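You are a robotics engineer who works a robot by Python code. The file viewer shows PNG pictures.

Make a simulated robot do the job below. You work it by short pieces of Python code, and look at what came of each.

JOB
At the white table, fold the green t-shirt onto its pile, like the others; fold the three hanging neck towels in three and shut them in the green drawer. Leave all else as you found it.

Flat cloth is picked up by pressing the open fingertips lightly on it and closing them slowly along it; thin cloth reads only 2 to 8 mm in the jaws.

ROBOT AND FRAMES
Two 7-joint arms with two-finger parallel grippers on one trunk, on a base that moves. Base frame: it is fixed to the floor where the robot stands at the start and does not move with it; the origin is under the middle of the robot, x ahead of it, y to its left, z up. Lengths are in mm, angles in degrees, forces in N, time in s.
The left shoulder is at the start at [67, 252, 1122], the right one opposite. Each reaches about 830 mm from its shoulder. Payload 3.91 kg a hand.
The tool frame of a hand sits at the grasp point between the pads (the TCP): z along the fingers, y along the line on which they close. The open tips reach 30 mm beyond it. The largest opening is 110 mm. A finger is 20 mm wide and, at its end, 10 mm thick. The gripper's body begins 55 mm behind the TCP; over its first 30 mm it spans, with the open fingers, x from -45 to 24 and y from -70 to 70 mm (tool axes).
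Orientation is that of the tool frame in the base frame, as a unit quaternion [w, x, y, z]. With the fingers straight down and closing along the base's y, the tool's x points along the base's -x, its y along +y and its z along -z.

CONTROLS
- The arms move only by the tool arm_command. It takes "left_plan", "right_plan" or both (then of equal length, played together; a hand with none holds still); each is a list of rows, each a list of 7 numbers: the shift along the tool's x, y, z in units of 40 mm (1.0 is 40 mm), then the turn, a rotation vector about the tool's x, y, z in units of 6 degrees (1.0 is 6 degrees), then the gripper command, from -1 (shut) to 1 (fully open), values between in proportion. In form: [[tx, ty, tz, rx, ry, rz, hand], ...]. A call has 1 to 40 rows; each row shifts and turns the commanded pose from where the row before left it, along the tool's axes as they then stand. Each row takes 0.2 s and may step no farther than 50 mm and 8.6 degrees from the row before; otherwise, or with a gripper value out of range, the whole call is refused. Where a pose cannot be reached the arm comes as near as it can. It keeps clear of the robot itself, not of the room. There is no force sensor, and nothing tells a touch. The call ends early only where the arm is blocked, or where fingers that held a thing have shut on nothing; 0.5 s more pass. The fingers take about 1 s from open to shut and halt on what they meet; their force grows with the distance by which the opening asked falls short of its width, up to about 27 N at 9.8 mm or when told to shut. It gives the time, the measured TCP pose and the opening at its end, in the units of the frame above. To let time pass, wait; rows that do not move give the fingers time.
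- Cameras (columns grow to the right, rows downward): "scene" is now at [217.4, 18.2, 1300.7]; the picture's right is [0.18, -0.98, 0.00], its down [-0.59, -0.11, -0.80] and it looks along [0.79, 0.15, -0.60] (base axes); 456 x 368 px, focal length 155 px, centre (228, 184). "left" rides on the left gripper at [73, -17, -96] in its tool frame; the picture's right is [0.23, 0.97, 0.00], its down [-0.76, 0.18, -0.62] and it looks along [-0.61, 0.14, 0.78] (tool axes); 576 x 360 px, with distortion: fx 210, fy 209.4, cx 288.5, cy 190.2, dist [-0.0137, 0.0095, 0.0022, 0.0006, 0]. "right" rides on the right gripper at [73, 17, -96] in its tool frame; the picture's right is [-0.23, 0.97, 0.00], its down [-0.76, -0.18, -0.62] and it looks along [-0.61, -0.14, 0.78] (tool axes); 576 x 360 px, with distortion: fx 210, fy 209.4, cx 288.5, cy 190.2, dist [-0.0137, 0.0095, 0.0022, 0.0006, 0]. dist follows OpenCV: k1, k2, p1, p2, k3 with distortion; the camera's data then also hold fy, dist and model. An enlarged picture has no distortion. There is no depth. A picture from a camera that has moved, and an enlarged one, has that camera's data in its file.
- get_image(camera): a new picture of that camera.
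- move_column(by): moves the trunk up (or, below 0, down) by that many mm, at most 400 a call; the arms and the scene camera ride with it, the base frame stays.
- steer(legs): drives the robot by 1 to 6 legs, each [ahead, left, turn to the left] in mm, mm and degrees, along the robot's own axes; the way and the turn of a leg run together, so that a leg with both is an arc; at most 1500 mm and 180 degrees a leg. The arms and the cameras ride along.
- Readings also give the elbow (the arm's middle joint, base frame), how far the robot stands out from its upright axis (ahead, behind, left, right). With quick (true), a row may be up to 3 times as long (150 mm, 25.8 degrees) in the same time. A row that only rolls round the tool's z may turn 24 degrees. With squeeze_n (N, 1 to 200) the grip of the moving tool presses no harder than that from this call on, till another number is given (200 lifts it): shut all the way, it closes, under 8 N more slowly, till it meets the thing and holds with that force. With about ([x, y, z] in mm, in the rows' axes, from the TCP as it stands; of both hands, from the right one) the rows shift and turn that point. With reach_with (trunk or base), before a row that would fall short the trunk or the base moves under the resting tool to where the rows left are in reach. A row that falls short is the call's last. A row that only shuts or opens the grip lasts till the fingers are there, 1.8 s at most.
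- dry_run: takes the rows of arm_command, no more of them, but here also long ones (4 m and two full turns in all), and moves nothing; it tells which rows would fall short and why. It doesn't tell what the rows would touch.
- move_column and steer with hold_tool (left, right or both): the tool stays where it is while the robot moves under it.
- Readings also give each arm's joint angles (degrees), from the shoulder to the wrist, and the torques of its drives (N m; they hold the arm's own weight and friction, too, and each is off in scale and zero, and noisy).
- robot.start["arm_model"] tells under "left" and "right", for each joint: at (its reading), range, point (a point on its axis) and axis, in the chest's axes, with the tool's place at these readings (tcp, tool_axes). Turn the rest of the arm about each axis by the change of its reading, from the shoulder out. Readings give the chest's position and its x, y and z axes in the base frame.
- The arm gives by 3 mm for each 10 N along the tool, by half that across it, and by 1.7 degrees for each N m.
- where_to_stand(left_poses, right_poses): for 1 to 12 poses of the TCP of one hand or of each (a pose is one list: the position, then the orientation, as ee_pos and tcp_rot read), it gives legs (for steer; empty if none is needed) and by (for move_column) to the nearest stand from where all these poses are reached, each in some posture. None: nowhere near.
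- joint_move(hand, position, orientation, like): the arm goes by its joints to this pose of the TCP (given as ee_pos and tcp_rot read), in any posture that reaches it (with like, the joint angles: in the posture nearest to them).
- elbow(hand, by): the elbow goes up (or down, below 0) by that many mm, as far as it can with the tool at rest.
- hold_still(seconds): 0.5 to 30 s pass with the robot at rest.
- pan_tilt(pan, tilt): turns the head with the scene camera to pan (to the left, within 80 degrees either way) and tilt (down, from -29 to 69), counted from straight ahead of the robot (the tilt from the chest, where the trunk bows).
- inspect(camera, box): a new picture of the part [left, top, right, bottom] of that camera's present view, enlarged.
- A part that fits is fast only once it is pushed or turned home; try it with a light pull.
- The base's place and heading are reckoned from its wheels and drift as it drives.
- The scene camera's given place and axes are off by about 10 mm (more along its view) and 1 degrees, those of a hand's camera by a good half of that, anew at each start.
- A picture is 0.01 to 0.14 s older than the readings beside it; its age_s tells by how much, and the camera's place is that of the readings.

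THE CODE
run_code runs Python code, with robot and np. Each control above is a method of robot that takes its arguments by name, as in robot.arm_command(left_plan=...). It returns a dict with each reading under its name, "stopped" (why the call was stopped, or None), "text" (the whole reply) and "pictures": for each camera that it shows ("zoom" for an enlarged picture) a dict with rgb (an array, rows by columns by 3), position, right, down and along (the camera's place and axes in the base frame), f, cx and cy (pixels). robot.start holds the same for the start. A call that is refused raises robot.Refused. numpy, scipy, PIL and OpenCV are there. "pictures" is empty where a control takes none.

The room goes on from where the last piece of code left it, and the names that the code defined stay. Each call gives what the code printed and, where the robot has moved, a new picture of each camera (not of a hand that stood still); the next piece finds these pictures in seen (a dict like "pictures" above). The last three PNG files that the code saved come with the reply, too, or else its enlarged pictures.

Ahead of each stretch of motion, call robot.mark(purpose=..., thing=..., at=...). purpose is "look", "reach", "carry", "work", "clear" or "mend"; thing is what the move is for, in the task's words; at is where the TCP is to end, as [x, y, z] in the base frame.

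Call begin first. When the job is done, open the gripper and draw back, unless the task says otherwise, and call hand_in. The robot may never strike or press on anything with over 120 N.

Request:
begin()

```text
The code runs in /workdir/runs/start0.
t: 0.0
left_ee_pos: [480.3, 357.1, 929.7]
left_tcp_rot: [0.001, 0.004, 1.0, 0.003]
left_gripper_width: 109.9
left_joint angles: [97.3, 63.1, -64.3, 107.8, -97.1, 99.7, -138.4]
left_joint torques: [10.12, 2.73, 5.3, 1.63, -0.16, 0.0, -0.07]
left_elbow: [233.9, 537.1, 1072.9]
right_ee_pos: [585.7, -127.8, 856.6]
right_tcp_rot: [0.001, 0.002, 1.0, 0.003]
right_gripper_width: 109.9
right_joint angles: [96.2, 21.1, -67.7, 77.0, 66.9, -98.0, 50.4]
right_joint torques: [20.17, 1.45, 6.73, 2.06, 0.15, 0.03, -0.08]
right_elbow: [368.0, -346.2, 1014.0]
trunk travel left (down, up): [-386.0, 128.0]
robot x, y, heading: [-2.0, 1.5, 0.0]
stands out: [640.0, 300.0, 610.0, 420.0]
chest position: [49.0, 0.2, 1131.9]
chest axes: [[0.8827, 0.0, -0.4699], [0.0, 1.0, 0.0], [0.4699, 0.0, 0.8827]]
head pan, tilt: [10.6, 36.5]
at 0 s; pictures: scene, right, left
```

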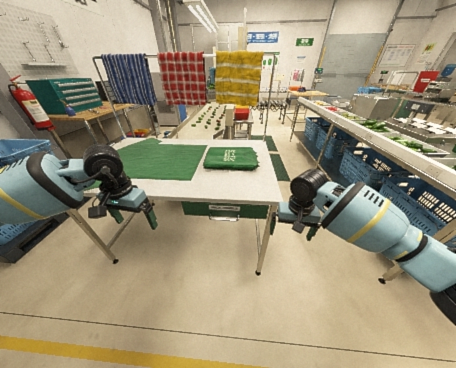

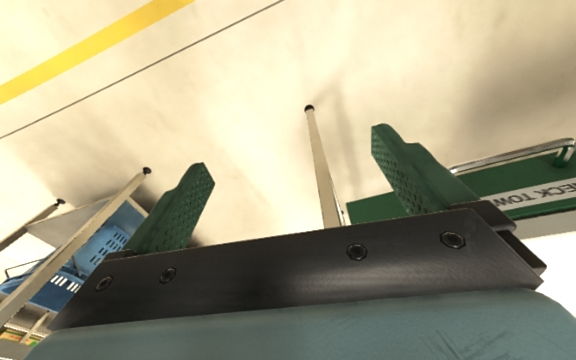

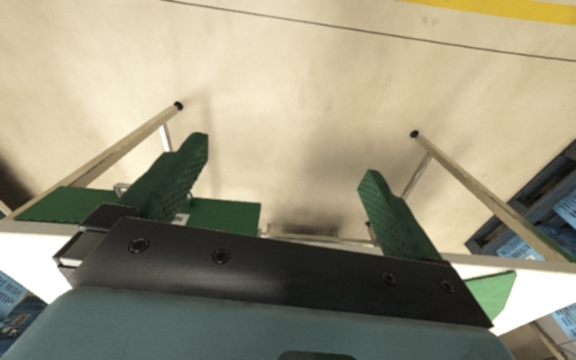

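```python
import numpy as np, json
from PIL import Image
print(robot.start.keys())
print(json.dumps(robot.start['arm_model'],default=str))
for k,v in robot.start['pictures'].items():
    print(k,{a:b for a,b in v.items() if a!='rgb'})
r=robot.inspect(camera='scene',box=[80,120,300,240]); Image.fromarray(r['pictures']['zoom']['rgb']).save('a.png'); print({a:b for a,b in r['pictures']['zoom'].items() if a!='rgb'}, r['pictures']['zoom']['rgb'].shape)
r=robot.inspect(camera='scene',box=[80,35,290,150]); Image.fromarray(r['pictures']['zoom']['rgb']).save('b.png')
r=robot.inspect(camera='scene',box=[180,130,290,230]); Image.fromarray(r['pictures']['zoom']['rgb']).save('c.png')
print(r['text'])
```

```text
dict_keys(['stopped', 'text', 't', 'left_ee_pos', 'left_tcp_rot', 'left_gripper_width', 'left_joint angles', 'left_joint torques', 'left_elbow', 'right_ee_pos', 'right_tcp_rot', 'right_gripper_width', 'right_joint angles', 'right_joint torques', 'right_elbow', 'trunk travel left (down, up)', 'robot x, y, heading', 'stands out', 'chest position', 'chest axes', 'head pan, tilt', 'pictures', 'arm_model'])
{"left": {"at": [97.29, 63.15, -64.29, 107.77, -97.07, 99.67, -138.44], "range": [[-66.0, 170.0], [-23.0, 147.0], [-147.0, 147.0], [2.0, 144.0], [-164.0, 164.0], [-115.0, 115.0], [-172.0, 172.0]], "point": [[20.0, 182.0, 0.0], [20.0, 252.0, 0.0], [64.7, 341.1, 5.7], [191.4, 536.7, 35.0], [267.0, 493.6, 89.7], [386.1, 355.8, 191.9], [412.0, 356.2, 143.4]], "axis": [[0.0, -1.0, 0.0], [-0.1269, 0.0, 0.9919], [-0.448, -0.8922, -0.0573], [0.4982, -0.1959, -0.8446], [-0.5702, 0.6598, -0.4894], [0.5869, 0.744, 0.3194], [-0.4709, -0.0072, 0.8822]], "slides": [false, false, false, false, false, false, false], "tcp": [475.6, 357.1, 24.3], "tool_axes": [[-0.8822, 0.0064, -0.4709], [0.0023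, 1.0, 0.0094], [0.4709, 0.0072, -0.8822]]}, "right": {"at": [96.21, 21.13, -67.73, 77.04, 66.95, -98.0, 50.41], "range": [[-66.0, 170.0], [-23.0, 147.0], [-147.0, 147.0], [2.0, 144.0], [-164.0, 164.0], [-115.0, 115.0], [-172.0, 172.0]], "point": [[20.0, -182.0, 0.0], [20.0, -252.0, 0.0], [112.6, -288.0, 10.1], [337.3, -346.1, 46.0], [410.8, -287.7, 87.9], [513.4, -128.9, 176.7], [539.3, -128.6, 128.2]], "axis": [[0.0, -1.0, 0.0], [0.1082, 0.0, -0.9941], [0.9273, -0.3605, 0.1009], [-0.2359, -0.3534, 0.9052], [0.4912, 0.7604, 0.4249], [0.6791, -0.6398, 0.3597], [0.4717, 0.005, -0.8817]], "slides": [false, false, false, false, false, false, false], "tcp": [603.0, -127.9, 9.1], "tool_axes": [[-0.8817, 0.0034, -0.4717], [0.0006, 1.0, 0.006], [0.4717, 0.005, -0.8817]]}}
scene {'position': array([ 217.4,   18.2, 1300.7]), 'right': array([ 0.1831, -0.9831,  0.    ]), 'down': array([-0.5854, -0.1091, -0.8034]), 'along': array([ 0.7898,  0.1471, -0.5955]), 'f': 154.8, 'cx': 228.0, 'cy': 184.0, 'age_s': 0.04}
right {'position': array([ 513.8, -111.6,  951.2]), 'right': array([0.231 , 0.973 , 0.0059]), 'down': array([ 0.7591, -0.184 ,  0.6244]), 'along': array([ 0.6085, -0.1398, -0.7811]), 'f': 210.0, 'cx': 288.5, 'cy': 190.2, 'fy': 209.4, 'dist': array([-0.0137,  0.0095,  0.0022,  0.0006,  0.    ]), 'model': 'radial', 'age_s': 0.038}
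left {'position': array([ 408.2,  339.3, 1025.7]), 'right': array([-0.2203,  0.9755,  0.0069]), 'down': array([0.7617, 0.1676, 0.6259]), 'along': array([ 0.6093,  0.1431, -0.7799]), 'f': 210.0, 'cx': 288.5, 'cy': 190.2, 'fy': 209.4, 'dist': array([-0.0137,  0.0095,  0.0022,  0.0006,  0.    ]), 'model': 'radial', 'age_s': 0.021}
{'position': array([ 217.4,   18.2, 1300.7]), 'right': array([ 0.1831, -0.9831,  0.    ]), 'down': array([-0.5854, -0.1091, -0.8034]), 'along': array([ 0.7898,  0.1471, -0.5955]), 'f': 320.9, 'cx': 306.8, 'cy': 192.3, 'age_s': 0.04} (368, 456, 3)
3.68 times; it has an f, cx and cy of its own
at 0 s; pictures: a.png, b.png, c.png
```

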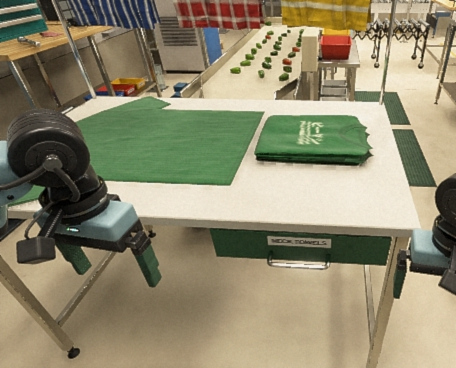

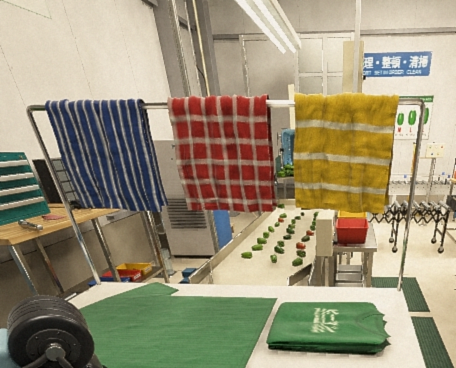

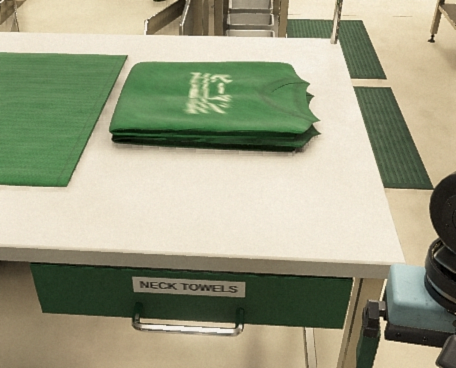

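```python
import cv2
from scipy.spatial.transform import Rotation as Rot
def ray(p,u,v):
    if 'dist' in p and p.get('dist') is not None:
        K=np.array([[p['f'],0,p['cx']],[0,p.get('fy',p['f']),p['cy']],[0,0,1]])
        x,y=cv2.undistortPoints(np.array([[[u,v]]],float),K,np.array(p['dist']))[0,0]
    else:
        x=(u-p['cx'])/p['f']; y=(v-p['cy'])/p.get('fy',p['f'])
    d=np.array(p['along'])+x*np.array(p['right'])+y*np.array(p['down'])
    return np.array(p['position'],float), d/np.linalg.norm(d)
def onz(p,u,v,z):
    o,d=ray(p,u,v); return o+d*(z-o[2])/d[2]
def onx(p,u,v,x):
    o,d=ray(p,u,v); return o+d*(x-o[0])/d[0]
def proj(p,P):
    P=np.atleast_2d(np.array(P,float))-np.array(p['position'])
    c=np.stack([P@np.array(p['right']),P@np.array(p['down']),P@np.array(p['along'])],1)
    x=c[:,0]/c[:,2];y=c[:,1]/c[:,2]
    if p.get('dist') is not None:
        k1,k2,p1,p2,k3=p['dist']; r2=x*x+y*y; s=1+k1*r2+k2*r2*r2+k3*r2**3
        x,y=x*s+2*p1*x*y+p2*(r2+2*x*x), y*s+p1*(r2+2*y*y)+2*p2*x*y
    return np.stack([p['cx']+p['f']*x,p['cy']+p.get('fy',p['f'])*y],1)
def tri(*obs):
    A=np.zeros((3,3));b=np.zeros(3);rs=[]
    for p,u,v in obs:
        o,d=ray(p,u,v);M=np.eye(3)-np.outer(d,d);A+=M;b+=M@o;rs.append((o,d))
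    X=np.linalg.solve(A,b)
    return X,[round(float(np.linalg.norm(np.cross(X-o,d))),1) for o,d in rs]
Z={}
def zoom(cam,box,name,scale=2):
    p=robot.inspect(camera=cam,box=box)['pictures']['zoom']; Z[name]=p
    im=Image.fromarray(p['rgb']); im=im.resize((im.width*scale,im.height*scale),Image.LANCZOS); im.save(name+'.png'); return p
np.set_printoptions(precision=1,suppress=True)
S0=robot.start['pictures']
zoom('scene',[195,135,271,196],'pile')
zoom('scene',[60,120,215,245],'shirt')
zoom('scene',[170,170,300,280],'drawer')
```

```text
at 0 s; pictures: pile.png, shirt.png, drawer.png
```

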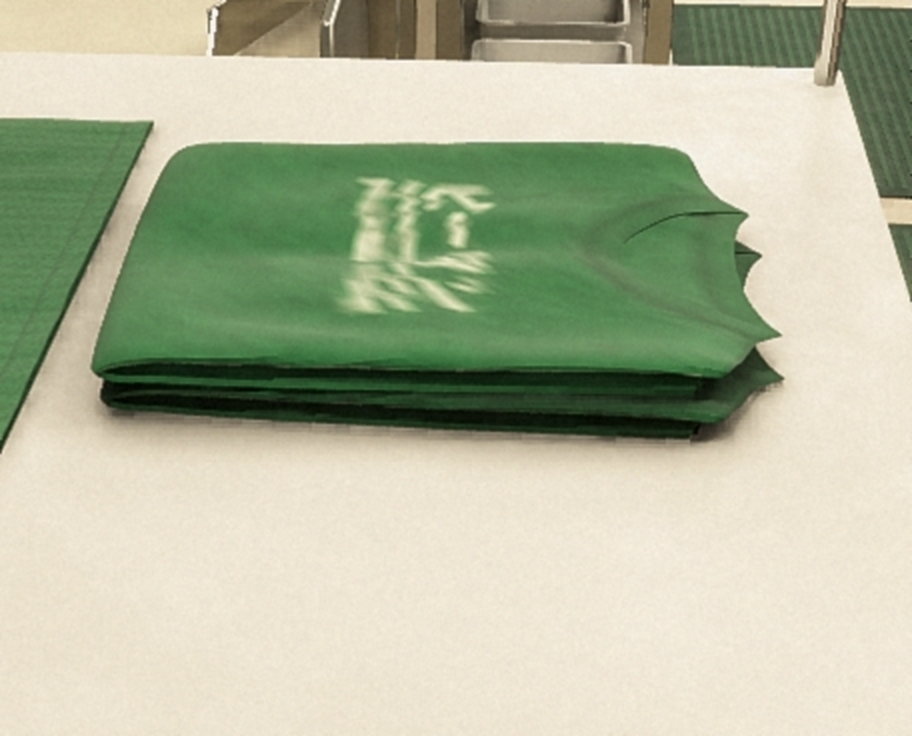

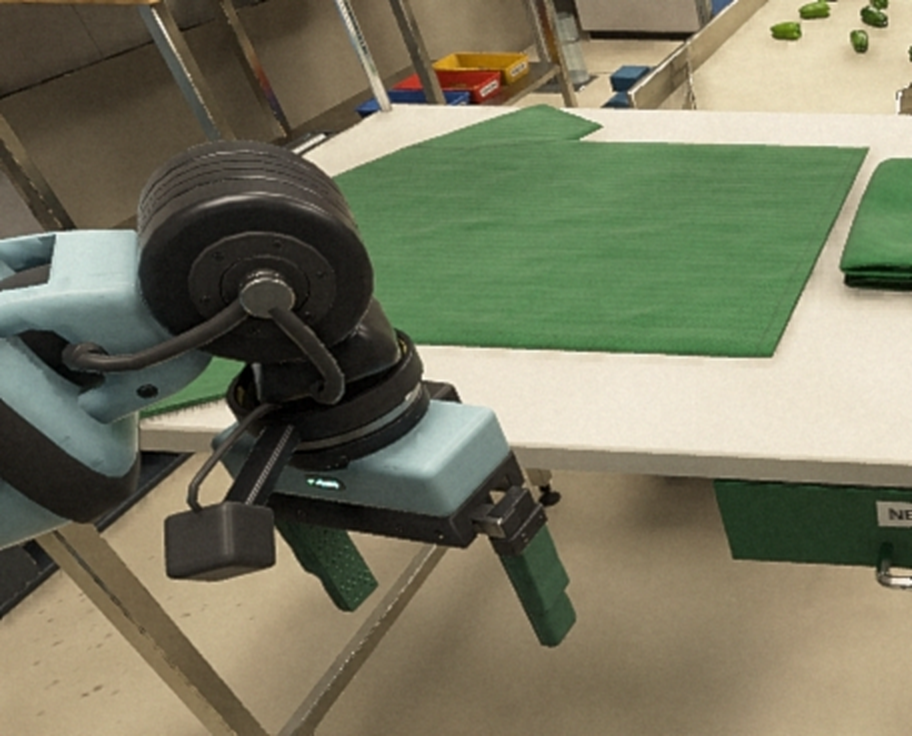

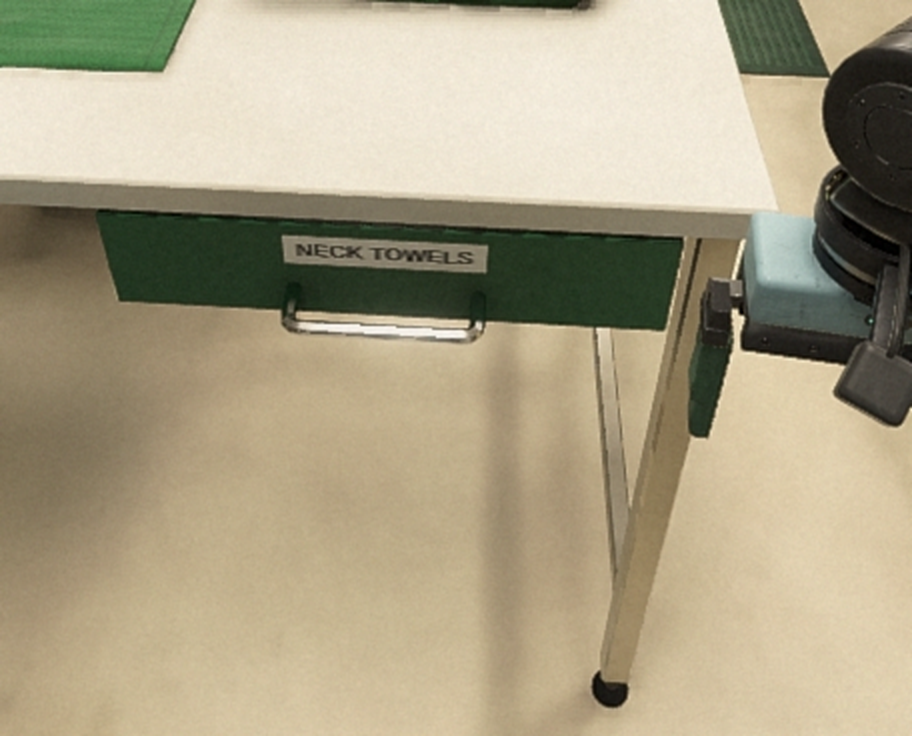

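```python
zoom('right',[330,90,576,300],'r1')
zoom('left',[0,140,280,320],'l1')
zoom('left',[380,170,576,350],'l2')
```

```text
at 0 s; pictures: r1.png, l1.png, l2.png
```

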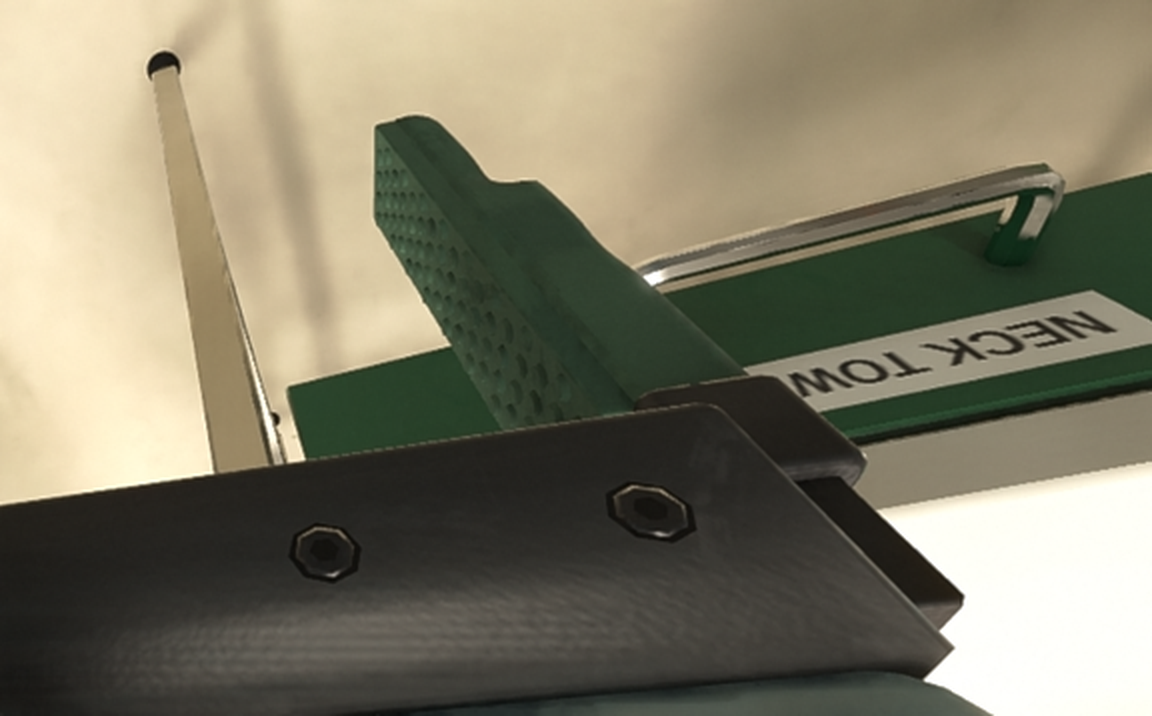

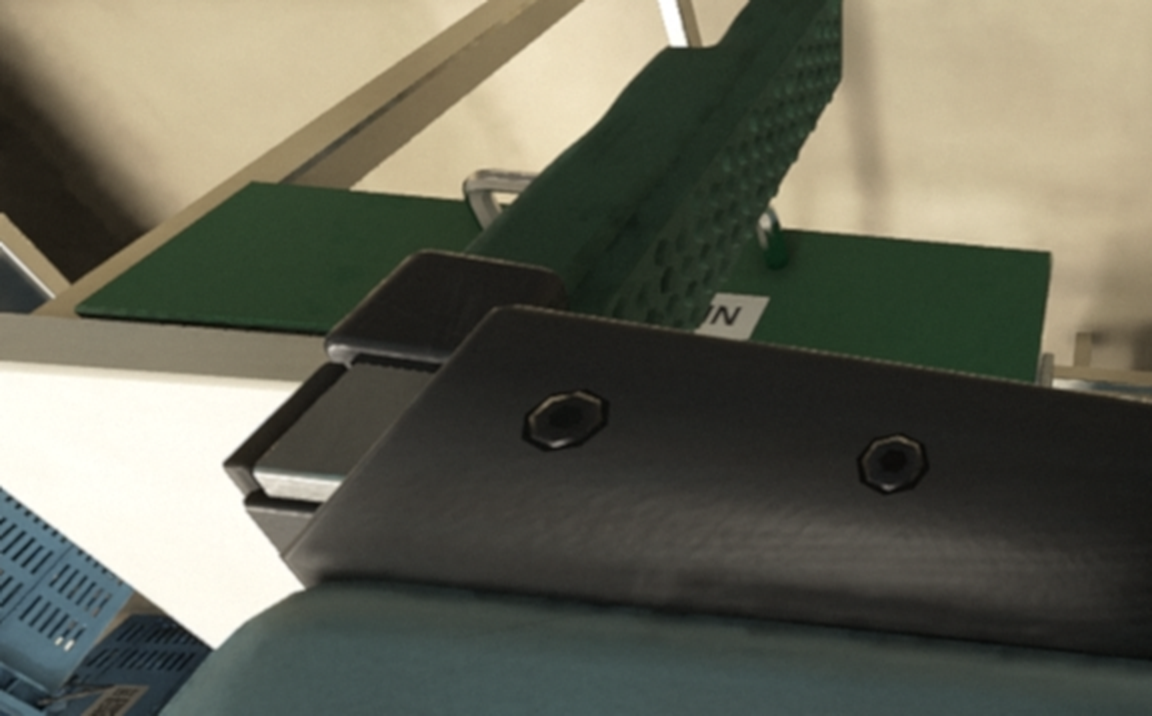

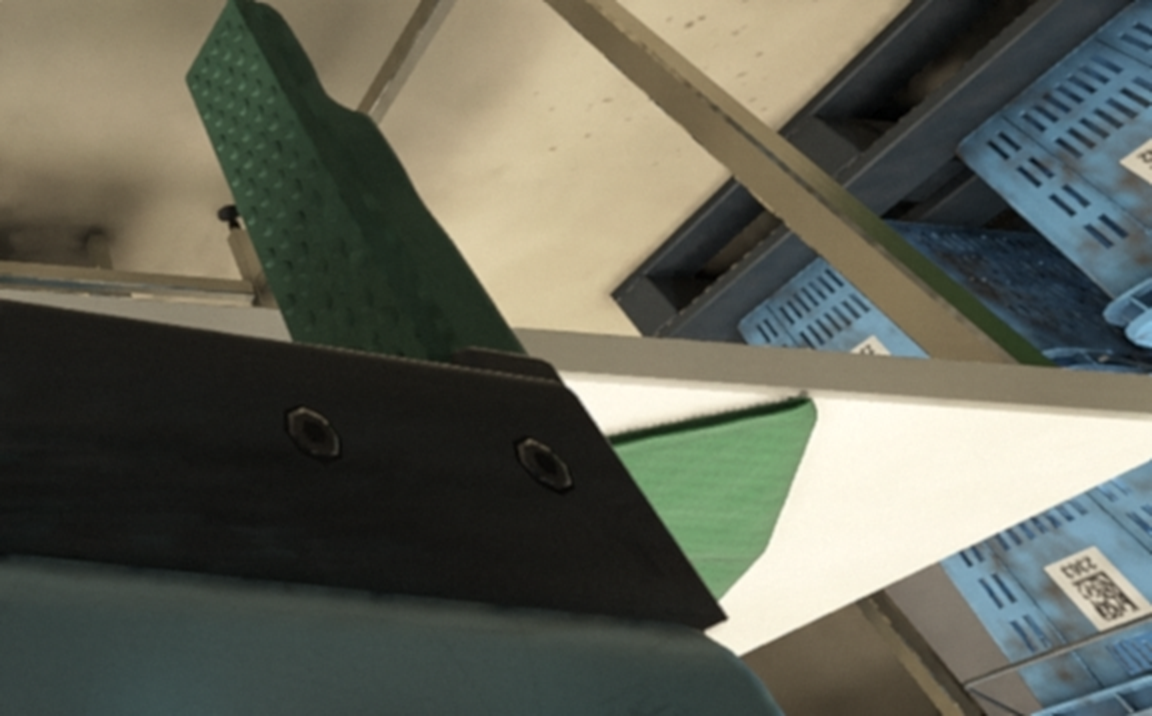

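```python
def o(n,u,v,s=2): return (Z[n],(u+0.5)/s-0.5,(v+0.5)/s-0.5)
print('drawer bottom right',tri(o('drawer',664,330),o('r1',288,387),o('l1',251,183)))
print('drawer bottom left',tri(o('drawer',119,301),o('l1',1050,253)))
print('drawer top right',tri(o('drawer',683,239),o('l1',77,313)))
print('label bottom left',tri(o('drawer',285,262),o('r1',1091,291),o('l1',769,296)))
print('handle left base',tri(o('drawer',292,290),o('r1',1008,252),o('l1',777,258)))
print('foot',tri(o('drawer',610,690),o('r1',163,66),(S0['left'],178.5,105.5)))
print('foot L',tri((S0['scene'],115,261),(S0['left'],414.5,133.5)))
print('sleeve',tri(o('shirt',135,418),o('l2',812,400)))
# table edge
for z in (780,800,820,840,850,860):
    print(z,'scene edge',onz(*o('drawer',778,212),z),onz(*o('drawer',0,179),z),'right',onz(*o('r1',900,506),z),onz(*o('r1',1150,464),z),'left',onz(*o('l1',10,362),z),onz(*o('l2',1140,414),z))
```

```text
drawer bottom right (array([779.2, -72.8, 674.1]), [5.1, 4.1, 4.0])
drawer bottom left (array([731.7, 350.2, 675.3]), [0.1, 0.1])
drawer top right (array([788.7, -79.1, 761.2]), [3.5, 3.5])
label bottom left (array([743.5, 214.1, 732.1]), [2.1, 3.2, 3.9])
handle left base (array([741.3, 209.6, 706. ]), [1.8, 3.1, 3.0])
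foot (array([818.9, -97.8,   2.4]), [13.9, 11.5, 3.9])
foot L (array([ 713.9, 1120. ,  -52.5]), [0.4, 0.4])
sleeve (array([672. , 838. , 814.2]), [1.5, 1.5])
780 scene edge [ 814.9 -144.6  780. ] [744.5 433.1 780. ] right [796.  137.6 780. ] [790.6 215.1 780. ] left [798.  -92.5 780. ] [ 685.6 1116.3  780. ]
800 scene edge [ 792.  -138.4  800. ] [724.2 417.1 800. ] right [763.  108.5 800. ] [758.3 176.9 800. ] left [766.2 -57.4 800. ] [ 663.  1053.1  800. ]
820 scene edge [ 769.  -132.1  820. ] [704.  401.2 820. ] right [730.1  79.4 820. ] [725.9 138.7 820. ] left [734.5 -22.2 820. ] [640.5 989.8 820. ]
840 scene edge [ 746.1 -125.9  840. ] [683.7 385.3 840. ] right [697.1  50.2 840. ] [693.6 100.6 840. ] left [702.8  12.9 840. ] [617.9 926.6 840. ]
850 scene edge [ 734.6 -122.7  850. ] [673.6 377.3 850. ] right [680.6  35.7 850. ] [677.4  81.5 850. ] left [686.9  30.5 850. ] [606.6 894.9 850. ]
860 scene edge [ 723.1 -119.6  860. ] [663.5 369.3 860. ] right [664.1  21.1 860. ] [661.3  62.4 860. ] left [671.1  48.1 860. ] [595.3 863.3 860. ]
at 0 s; pictures: none, as the robot has not moved
```

```python
from PIL import ImageDraw
def tiles(cam,box,nx,ny):
    l,t,r,b=box; out=[]
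    for i in range(nx):
        for j in range(ny):
            bx=[l+(r-l)*i/nx-1,t+(b-t)*j/ny-1,l+(r-l)*(i+1)/nx+1,t+(b-t)*(j+1)/ny+1]
            bx=[max(0,int(bx[0])),max(0,int(bx[1])),min(456 if cam=='scene' else 576,int(np.ceil(bx[2]))),min(368 if cam=='scene' else 360,int(np.ceil(bx[3])))]
            out.append(robot.inspect(camera=cam,box=bx)['pictures']['zoom'])
    return out
def ortho(ps,z,xr,yr,name,res=1.5,grid=100,T=None,pts=None):
    # picture: up = +x, left = +y
    xs=np.arange(xr[1],xr[0],-res); ys=np.arange(yr[1],yr[0],-res)
    X,Y=np.meshgrid(xs,ys,indexing='ij'); P=np.stack([X.ravel(),Y.ravel(),np.full(X.size,z)],1)
    if T is not None: P=T(P)
    img=np.zeros(X.shape+(3,),np.uint8)
    for p in ps:
        uv=proj(p,P).astype(np.float32); dep=(P-p['position'])@p['along']
        h,w=p['rgb'].shape[:2]
        ok=((uv[:,0]>=0)&(uv[:,0]<=w-1)&(uv[:,1]>=0)&(uv[:,1]<=h-1)&(dep>0)).reshape(X.shape)
        m=cv2.remap(p['rgb'],uv[:,0].reshape(X.shape),uv[:,1].reshape(X.shape),cv2.INTER_CUBIC)
        img[ok]=m[ok]
    im=Image.fromarray(img); d=ImageDraw.Draw(im,'RGBA')
    if grid:
        for x in np.arange(np.ceil(xr[0]/grid)*grid,xr[1],grid):
            v=(xr[1]-x)/res; d.line([0,v,im.width,v],fill=(255,0,0,70)); d.text((2,v-11),str(int(x)),fill=(255,0,0,255))
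        for y in np.arange(np.ceil(yr[0]/grid)*grid,yr[1],grid):
            u=(yr[1]-y)/res; d.line([u,0,u,im.height],fill=(0,0,255,70)); d.text((u+2,2),str(int(y)),fill=(0,0,255,255))
    for q in (pts or []):
        u=(yr[1]-q[1])/res; v=(xr[1]-q[0])/res; d.ellipse([u-3,v-3,u+3,v+3],outline=(255,0,255,255))
    im.save(name+'.png'); return img
T0=tiles('scene',[60,125,295,215],4,2)
_=ortho(T0,800,(550,1700),(-250,1250),'top')
zoom('scene',[90,40,180,112],'tw1')
zoom('scene',[190,40,290,150],'tw3')
```

```text
at 0 s; pictures: top.png, tw1.png, tw3.png
```

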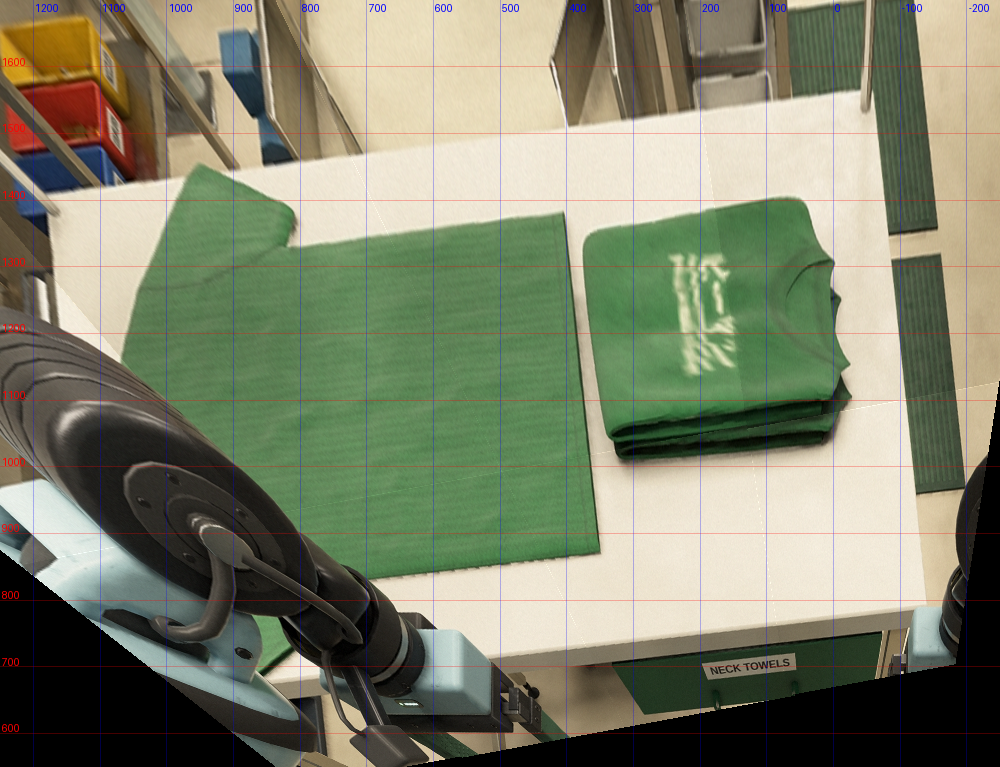

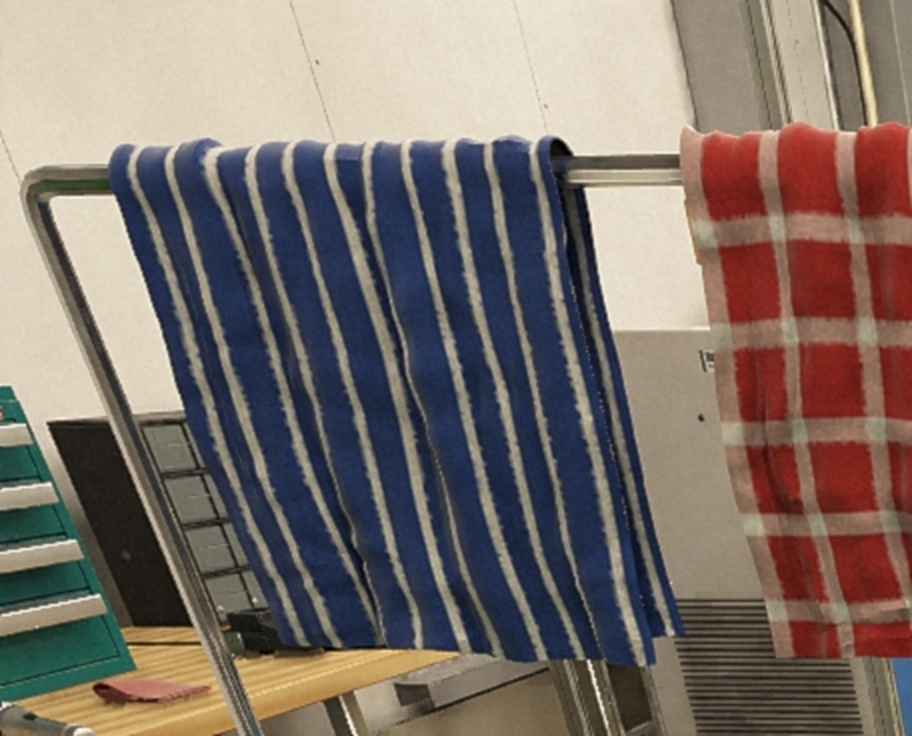

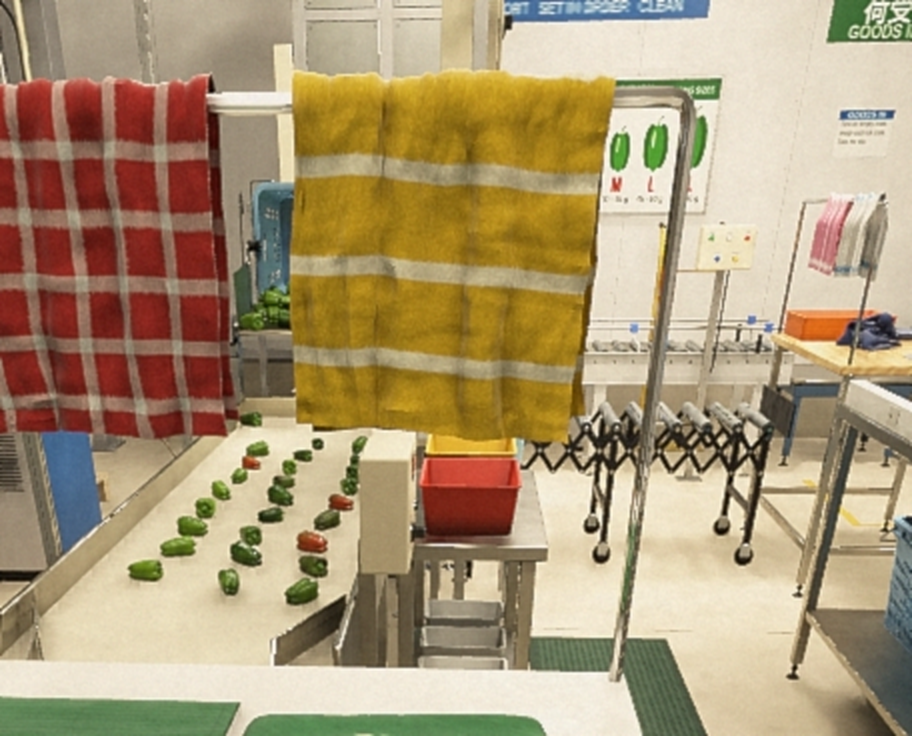

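```python
robot.mark(purpose='look',thing='floor and base in front of the white table',at=[480,357,930])
r=robot.pan_tilt(pan=10.6,tilt=69)
print(r['text'])
p=robot.get_image(camera='scene')['pictures']['scene']; Z['down']=p
Image.fromarray(p['rgb']).resize((912,736),Image.LANCZOS).save('down.png')
print({a:b for a,b in p.items() if a!='rgb'})
q=[0,0,1,0]
for x in (1000,1200,1400,1500):
    try:
        print(x,robot.where_to_stand(left_poses=[[x,950,830]+q],right_poses=[[x,450,830]+q])['text'])
    except Exception as e: print(e)
```

```text
t: 1.4
left_ee_pos: [480.3, 357.1, 929.7]
left_tcp_rot: [0.001, 0.004, 1.0, 0.003]
left_gripper_width: 109.9
left_joint angles: [97.3, 63.1, -64.3, 107.8, -97.1, 99.7, -138.4]
left_joint torques: [10.29, 3.08, 5.75, 1.36, -0.09, 0.0, -0.08]
left_elbow: [233.9, 537.1, 1072.9]
right_ee_pos: [585.7, -127.8, 856.6]
right_tcp_rot: [0.001, 0.002, 1.0, 0.003]
right_gripper_width: 109.9
right_joint angles: [96.2, 21.1, -67.7, 77.0, 66.9, -98.0, 50.4]
right_joint torques: [20.03, 1.18, 7.34, 1.73, 0.32, 0.07, 0.04]
right_elbow: [368.0, -346.2, 1014.0]
trunk travel left (down, up): [-386.0, 128.0]
robot x, y, heading: [-2.0, 1.5, 0.0]
stands out: [640.0, 300.0, 610.0, 420.0]
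chest position: [49.0, 0.2, 1131.9]
chest axes: [[0.8827, 0.0, -0.4699], [0.0, 1.0, 0.0], [0.4699, 0.0, 0.8827]]
head pan, tilt: [10.6, 68.7]
{'position': array([ 180.2,   11.3, 1254.4]), 'right': array([ 0.2, -1. ,  0. ]), 'down': array([-0.9, -0.2, -0.4]), 'along': array([ 0.4,  0.1, -0.9]), 'f': 154.8, 'cx': 228.0, 'cy': 184.0, 'age_s': 0.042}
1000 legs: [[525.0, 450.0, 0.0]]
by: 0.0
1200 legs: [[600.0, 675.0, 0.0]]
by: -100.0
1400 legs: None
by: None
1500 legs: None
by: None
at 1 s; pictures: scene, down.png
```

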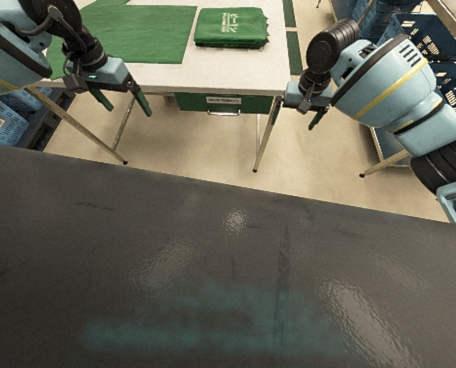

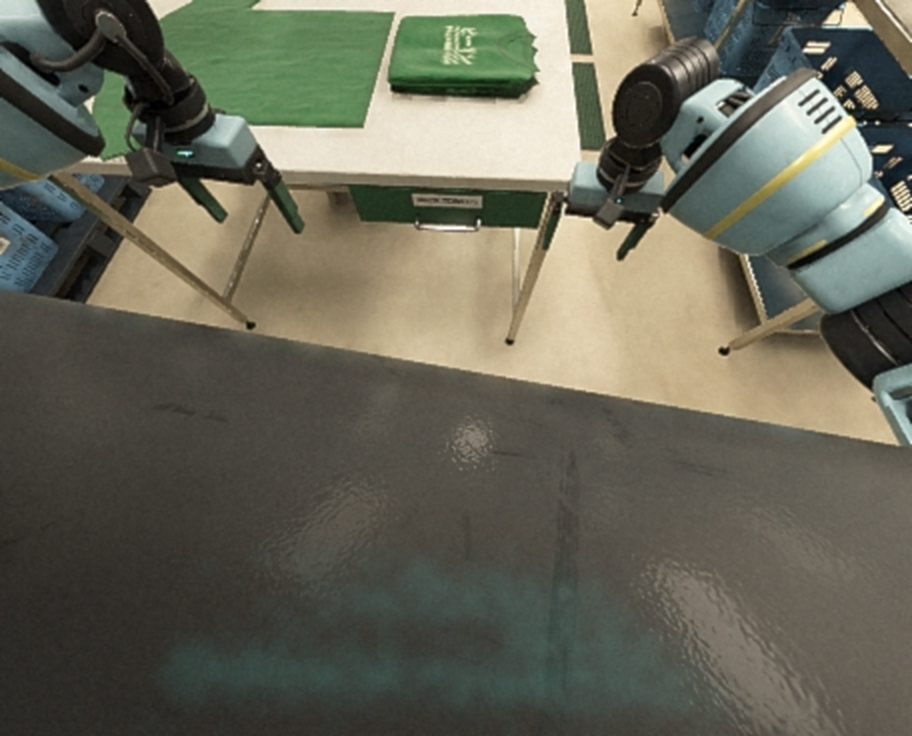

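```python
th0=np.radians(6.3); O0=np.array([792,-138.]); n0=np.array([np.cos(th0),np.sin(th0)]); l0=np.array([-np.sin(th0),np.cos(th0)])
def TB(X,Y,z): 
    q=O0+X*n0+Y*l0; return np.array([q[0],q[1],z])
def BT(P): 
    d=np.array(P[:2])-O0; return np.array([d@n0,d@l0]+list(P[2:3]))
def quat(R):
    x,y,z,w=Rot.from_matrix(R).as_quat(); return [w,x,y,z]
def Rq(q): return Rot.from_quat([q[1],q[2],q[3],q[0]]).as_matrix()
def Rz(a): return Rot.from_euler('z',a,degrees=True).as_matrix()
def Ry(a): return Rot.from_euler('y',a,degrees=True).as_matrix()
def Rx(a): return Rot.from_euler('x',a,degrees=True).as_matrix()
DOWN=np.diag([-1.,1,-1])
for tilt in (0,30,45):
  for X in (400,500,600,650,700,750):
    R=Rz(6.3)@Ry(-tilt)@DOWN
    r=robot.where_to_stand(left_poses=[list(TB(X,1000,830))+quat(R)],right_poses=[list(TB(X,500,830))+quat(R)])
    print(tilt,X,r['legs'],r['by'], None if not r['legs'] else BT(r['legs'][0][:2]))
for x,y in [(-1400,0),(0,-1400),(1400,-450),(1600,-450)]:
    print(x,y,robot.where_to_stand(right_poses=[[x,y,830,0,0,1,0]])['text'])
```

```text
0 400 [[675.0, 375.0, 0.0]] 0.0 [-60.  522.7]
0 500 [[675.0, 450.0, 0.0]] 0.0 [-51.8 597.3]
0 600 None None None
0 650 None None None
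0 700 None None None
0 750 None None None
30 400 [[525.0, 450.0, 0.0]] 0.0 [-200.9  613.7]
30 500 [[675.0, 375.0, 0.0]] 0.0 [-60.  522.7]
30 600 [[675.0, 450.0, 0.0]] 0.0 [-51.8 597.3]
30 650 [[675.0, 450.0, 0.0]] 0.0 [-51.8 597.3]
30 700 None None None
30 750 None None None
45 400 [[525.0, 375.0, 0.0]] 0.0 [-209.1  539.2]
45 500 [[600.0, 450.0, 0.0]] 0.0 [-126.3  605.5]
45 600 [[675.0, 450.0, 0.0]] 0.0 [-51.8 597.3]
45 650 [[675.0, 450.0, 0.0]] 0.0 [-51.8 597.3]
45 700 None None None
45 750 None None None
-1400 0 legs: None
by: None
0 -1400 legs: [[75.0, -675.0, 0.0]]
by: 0.0
1400 -450 legs: [[900.0, -450.0, 0.0]]
by: 0.0
1600 -450 legs: [[1125.0, -300.0, 0.0]]
by: 0.0
at 1 s; pictures: scene
```

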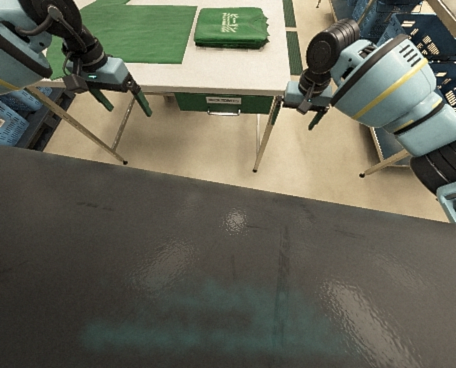

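```python
import time
t0=time.time()
res=set()
for Y in (-100,100,300,500,700,900,1100,1300):
  for X in (450,520,580,640):
    R=Rz(6.3)@DOWN
    r=robot.where_to_stand(left_poses=[list(TB(X,Y+250,830))+quat(R)],right_poses=[list(TB(X,Y-250,830))+quat(R)])
    print(Y,X,r['legs'],r['by'], None if not r['legs'] else BT(r['legs'][-1][:2]))
print(time.time()-t0)
```

```text
-100 450 [[825.0, -450.0, 0.0]] 0.0 [  -1.4 -313.7]
-100 520 [[900.0, -450.0, 0.0]] 0.0 [  73.1 -322. ]
-100 580 [[900.0, -450.0, 0.0]] -100.0 [  73.1 -322. ]
-100 640 [[1050.0, -375.0, 0.0]] 0.0 [ 230.4 -263.9]
100 450 [[1050.0, -375.0, 0.0]] 0.0 [ 230.4 -263.9]
100 520 [[1050.0, -375.0, 0.0]] 0.0 [ 230.4 -263.9]
100 580 [[1050.0, -375.0, 0.0]] 0.0 [ 230.4 -263.9]
100 640 [[1125.0, -300.0, 0.0]] 0.0 [ 313.2 -197.6]
300 450 [[675.0, 225.0, 0.0]] 0.0 [-76.5 373.6]
300 520 [[675.0, 225.0, 0.0]] 0.0 [-76.5 373.6]
300 580 [[1200.0, -300.0, 0.0], [0.0, 0.0, 30.0]] 0.0 [-772.1  224.1]
300 640 [[1200.0, -300.0, 0.0], [0.0, 0.0, 30.0]] -100.0 [-772.1  224.1]
500 450 [[675.0, 225.0, 0.0]] 0.0 [-76.5 373.6]
500 520 [[675.0, 375.0, 0.0]] 0.0 [-60.  522.7]
500 580 [[675.0, 375.0, 0.0]] 0.0 [-60.  522.7]
500 640 None None None
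700 450 [[675.0, 375.0, 0.0]] 0.0 [-60.  522.7]
700 520 [[675.0, 450.0, 0.0]] 0.0 [-51.8 597.3]
700 580 None None None
700 640 None None None
900 450 [[600.0, 675.0, 0.0]] -100.0 [-101.6  829.2]
900 520 [[600.0, 750.0, 0.0]] -100.0 [-93.4 903.7]
900 580 None None None
900 640 None None None
1100 450 [[600.0, 750.0, 0.0]] -100.0 [-93.4 903.7]
1100 520 [[600.0, 750.0, 0.0]] -100.0 [-93.4 903.7]
1100 580 None None None
1100 640 None None None
1300 450 None None None
1300 520 None None None
1300 580 None None None
1300 640 None None None
5.14481258392334
at 1 s; pictures: scene
```

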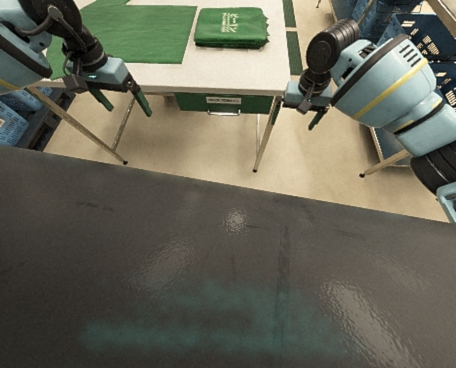

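```python
from scipy.spatial.transform import Slerp
from scipy.interpolate import PchipInterpolator, CubicSpline
ST={}
def upd(r):
    for k,v in r.items():
        if k not in('pictures','text'): ST[k]=v
    return r
upd(robot.start)
G={'left':110.,'right':110.}
def cur(h): return np.array(ST[h+'_ee_pos'],float),Rq(ST[h+'_tcp_rot'])
def rows_of(p0,R0,traj):
    rows=[];p,R=p0,R0
    for (q,S,g) in traj:
        t=R.T@(q-p)/40; w=np.degrees(Rot.from_matrix(R.T@S).as_rotvec())/6
        rows.append([float(a) for a in list(t)+list(w)+[np.clip(g/55-1,-1,1)]]); p,R=q,S
    return rows
def brief(r=None):
    for h in('left','right'):
        print(h,np.array(ST[h+'_ee_pos']),'w',ST[h+'_gripper_width'],'q',np.array(ST[h+'_joint angles']),'tau',np.array(ST[h+'_joint torques']),'elb',np.array(ST[h+'_elbow']))
    print('t',ST['t'],'base',ST['robot x, y, heading'],'chest',ST['chest position'],'stopped',ST['stopped'])
def curve(h,wps,start=None):
    """wps: list of (pos,R,opening) ; returns function of s in 0..1 (uniform in knots given by weights)"""
    p0,R0=start if start else cur(h)
    P=[p0]+[np.array(w[0],float) for w in wps]; Rs=[R0]
    gs=[G[h]]
    for w in wps:
        Rs.append(Rs[-1] if w[1] is None else w[1]); gs.append(gs[-1] if len(w)<3 or w[2] is None else w[2])
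    return P,Rs,gs
def plan(L=None,R=None,v=40,w=7.5,ease=True,start=None,nmin=1):
    hs={k:x for k,x in(('left',L),('right',R)) if x}
    cs={h:curve(h,x,start[h] if start else None) for h,x in hs.items()}
    n=len(next(iter(hs.values())))
    seg=np.zeros(n)
    for h,(P,Rs,gs) in cs.items():
        assert len(P)==n+1
        for i in range(n):
            seg[i]=max(seg[i],np.linalg.norm(P[i+1]-P[i])/v,np.degrees(Rot.from_matrix(Rs[i].T@Rs[i+1]).magnitude())/w,1e-3)
    kn=np.r_[0,np.cumsum(seg)]; tot=kn[-1]
    N=max(nmin,int(np.ceil(tot+(1.0 if ease and tot>1.5 else 0))))
    while True:
        wt=np.ones(N)
        if ease and N>=3: wt[0]=wt[-1]=0.5
        s=np.clip(np.cumsum(wt)/wt.sum()*tot,0,tot)
        out={};ok=True;tr={}
        for h,(P,Rs,gs) in cs.items():
            f=PchipInterpolator(kn,np.array(P)); sl=Slerp(kn,Rot.from_matrix(np.array(Rs)))
            tr[h]=[(f(x),sl(x).as_matrix(),float(np.interp(x,kn,gs))) for x in s]
            out[h]=rows_of(P[0],Rs[0],tr[h]); a=np.array(out[h])
            if np.linalg.norm(a[:,:3],axis=1).max()*40>49 or np.linalg.norm(a[:,3:6],axis=1).max()*6>8.5: ok=False
        if ok: return out,tr
        N+=1
def dry(out):
    r=robot.dry_run(**{h+'_plan':x for h,x in out.items()}); return r['text']
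CMD={}
def run(out,tr,quiet=False,**kw):
    N=len(next(iter(out.values())))
    for i in range(0,N,40):
        r=upd(robot.arm_command(**{h+'_plan':x[i:i+40] for h,x in out.items()},**kw))
        for h in out: G[h]=tr[h][min(i+40,N)-1][2]; CMD[h]=tr[h][min(i+40,N)-1][:2]
        if r['stopped']: print('STOPPED',r['text']); break
    if not quiet:
        for h in out: print(h,'err',cur(h)[0]-tr[h][-1][0],'ang',round(float(np.degrees(Rot.from_matrix(cur(h)[1].T@tr[h][-1][1]).magnitude())),1))
        brief()
    return r
def go(L=None,R=None,v=40,w=7.5,quiet=False,ease=True,start=None,nmin=1,**kw):
    out,tr=plan(L,R,v,w,ease,start,nmin); return run(out,tr,quiet,**kw)
def drive_to(P,heading,**kw):
    # one straight or arc leg to world point P with the final heading
    x,y,a=ST['robot x, y, heading']; d=Rz(-a)[:2,:2]@(np.array(P[:2])-[x,y]); da=heading-a
    t=np.radians(da)
    if abs(t)>1e-4:
        M=np.array([[np.sin(t),-(1-np.cos(t))],[1-np.cos(t),np.sin(t)]])/t; d=np.linalg.solve(M,d)
    r=upd(robot.steer(legs=[[float(d[0]),float(d[1]),float(da)]],**kw)); print('leg',d,da,'->',ST['robot x, y, heading'],r['stopped']); return r
robot.mark(purpose='reach',thing='green t-shirt',at=list(map(float,TB(120,420,960))))
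go(R=[([450,-400,960],DOWN,60)],L=[([450,400,960],DOWN,60)])
drive_to(TB(-340,810,0),6.3)
upd(robot.pan_tilt(pan=0,tilt=45)); brief()
```

```text
left err [0.6 0.5 0.5] ang 0.4
right err [-0.2  0.2  0.2] ang 0.3
left [450.6 400.5 960.5] w 60.2 q [  97.9   71.6  -61.3  110.9  -92.4  101.5 -142.6] tau [ 9.5  3.1  5.6  0.8 -0.2  0.  -0. ] elb [ 192.9  560.  1091.9]
right [ 449.8 -399.8  960.2] w 60.2 q [  90.3   70.5  -52.   111.3   85.8 -103.8   37.3] tau [10.8  6.5  7.4  0.3  0.3  0.1 -0.1] elb [ 192.9 -558.1 1078. ]
t 3.8 base [-2.0, 1.5, 0.0] chest [49.2, 0.1, 1132.5] stopped None
leg [401.3 607.5] 6.3 -> [347.0, 617.9, 6.3] None
left [ 750.6 1064.7  960.3] w 60.2 q [  97.9   71.7  -61.3  111.   -92.4  101.4 -142.5] tau [ 9.3  3.4  5.7  0.8 -0.1 -0.  -0. ] elb [ 477.9 1194.9 1092. ]
right [838.8 269.5 960.2] w 60.2 q [  90.4   70.4  -52.   111.2   85.7 -103.9   37.3] tau [11.9  6.7  7.3 -0.1  0.2  0.1 -0. ] elb [ 602.1   84.9 1077.1]
t 10.8 base [347.1, 618.0, 6.3] chest [396.0, 622.9, 1132.6] stopped None
at 11 s; pictures: scene, right, left
```

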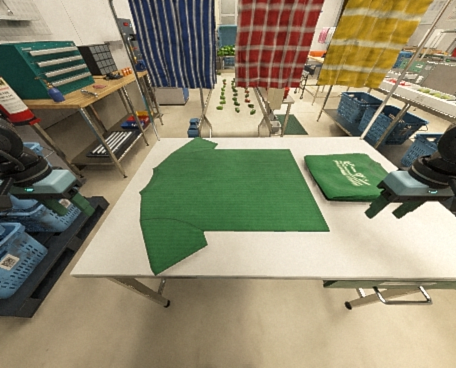

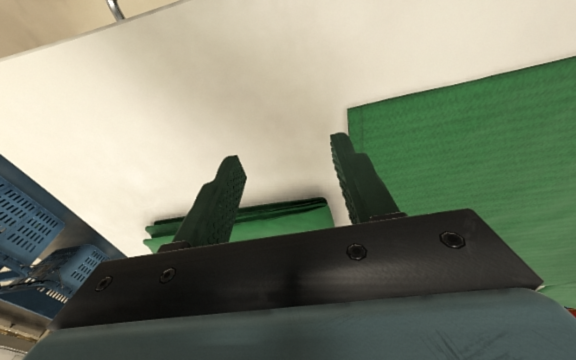

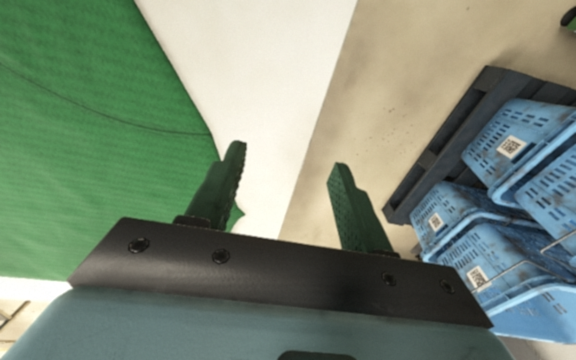

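```python
S1=dict(seen)
def TT(P):
    P=np.atleast_2d(P); return np.c_[O0+np.outer(P[:,0],n0)+np.outer(P[:,1],l0),P[:,2]]
T1=tiles('scene',[60,125,456,315],5,3)
_=ortho(T1,800,(-80,860),(-60,1400),'top',T=TT)
_=ortho([S1['left']],800,(-80,860),(700,1400),'topL',T=TT,res=1.2)
_=ortho([S1['right']],800,(-80,860),(-60,900),'topR',T=TT,res=1.2)
```

```text
at 11 s; pictures: top.png, topL.png, topR.png
```

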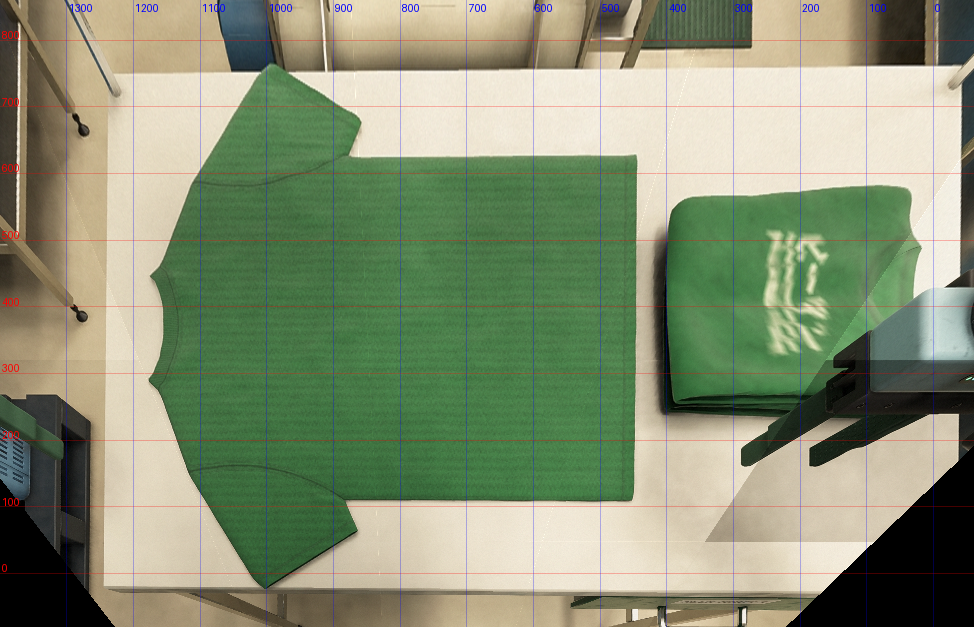

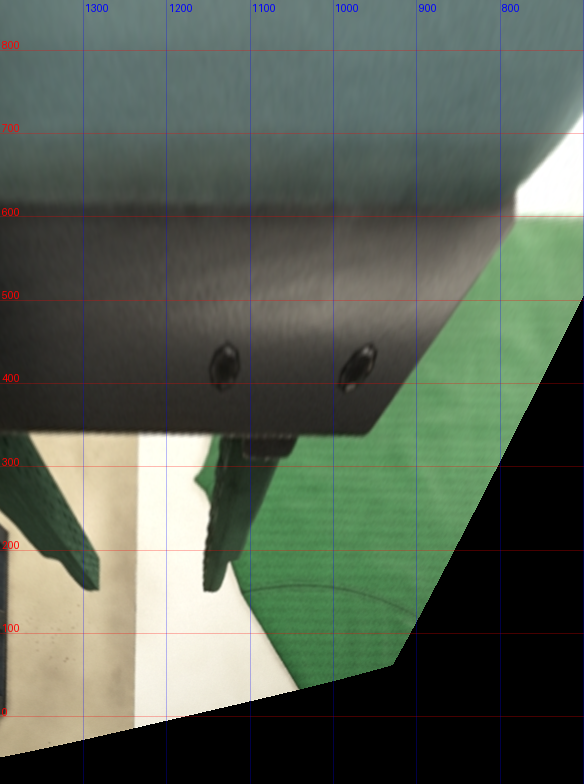

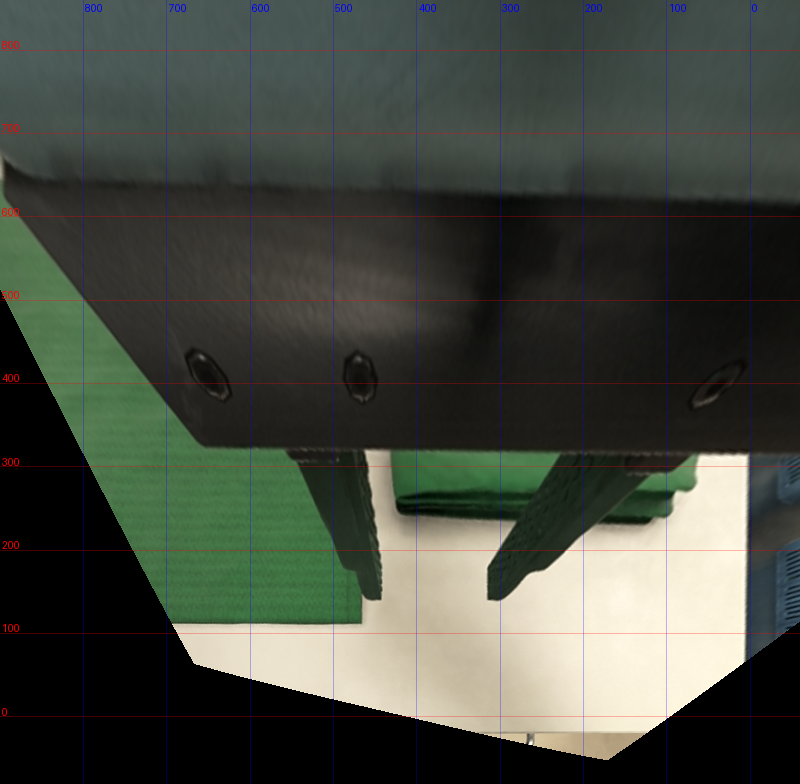

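```python
zoom('scene',[295,140,405,215],'pile1')
zoom('right',[130,90,380,260],'pile1r')
zoom('scene',[125,130,235,290],'collar1')
for k in S1: print(k,BT(S1[k]['position']))
```

```text
scene [-147.5  799.7 1287.3]
right [  19.2  416.1 1054.9]
left [  19.2 1182.2 1056.8]
at 11 s; pictures: pile1.png, pile1r.png, collar1.png
```

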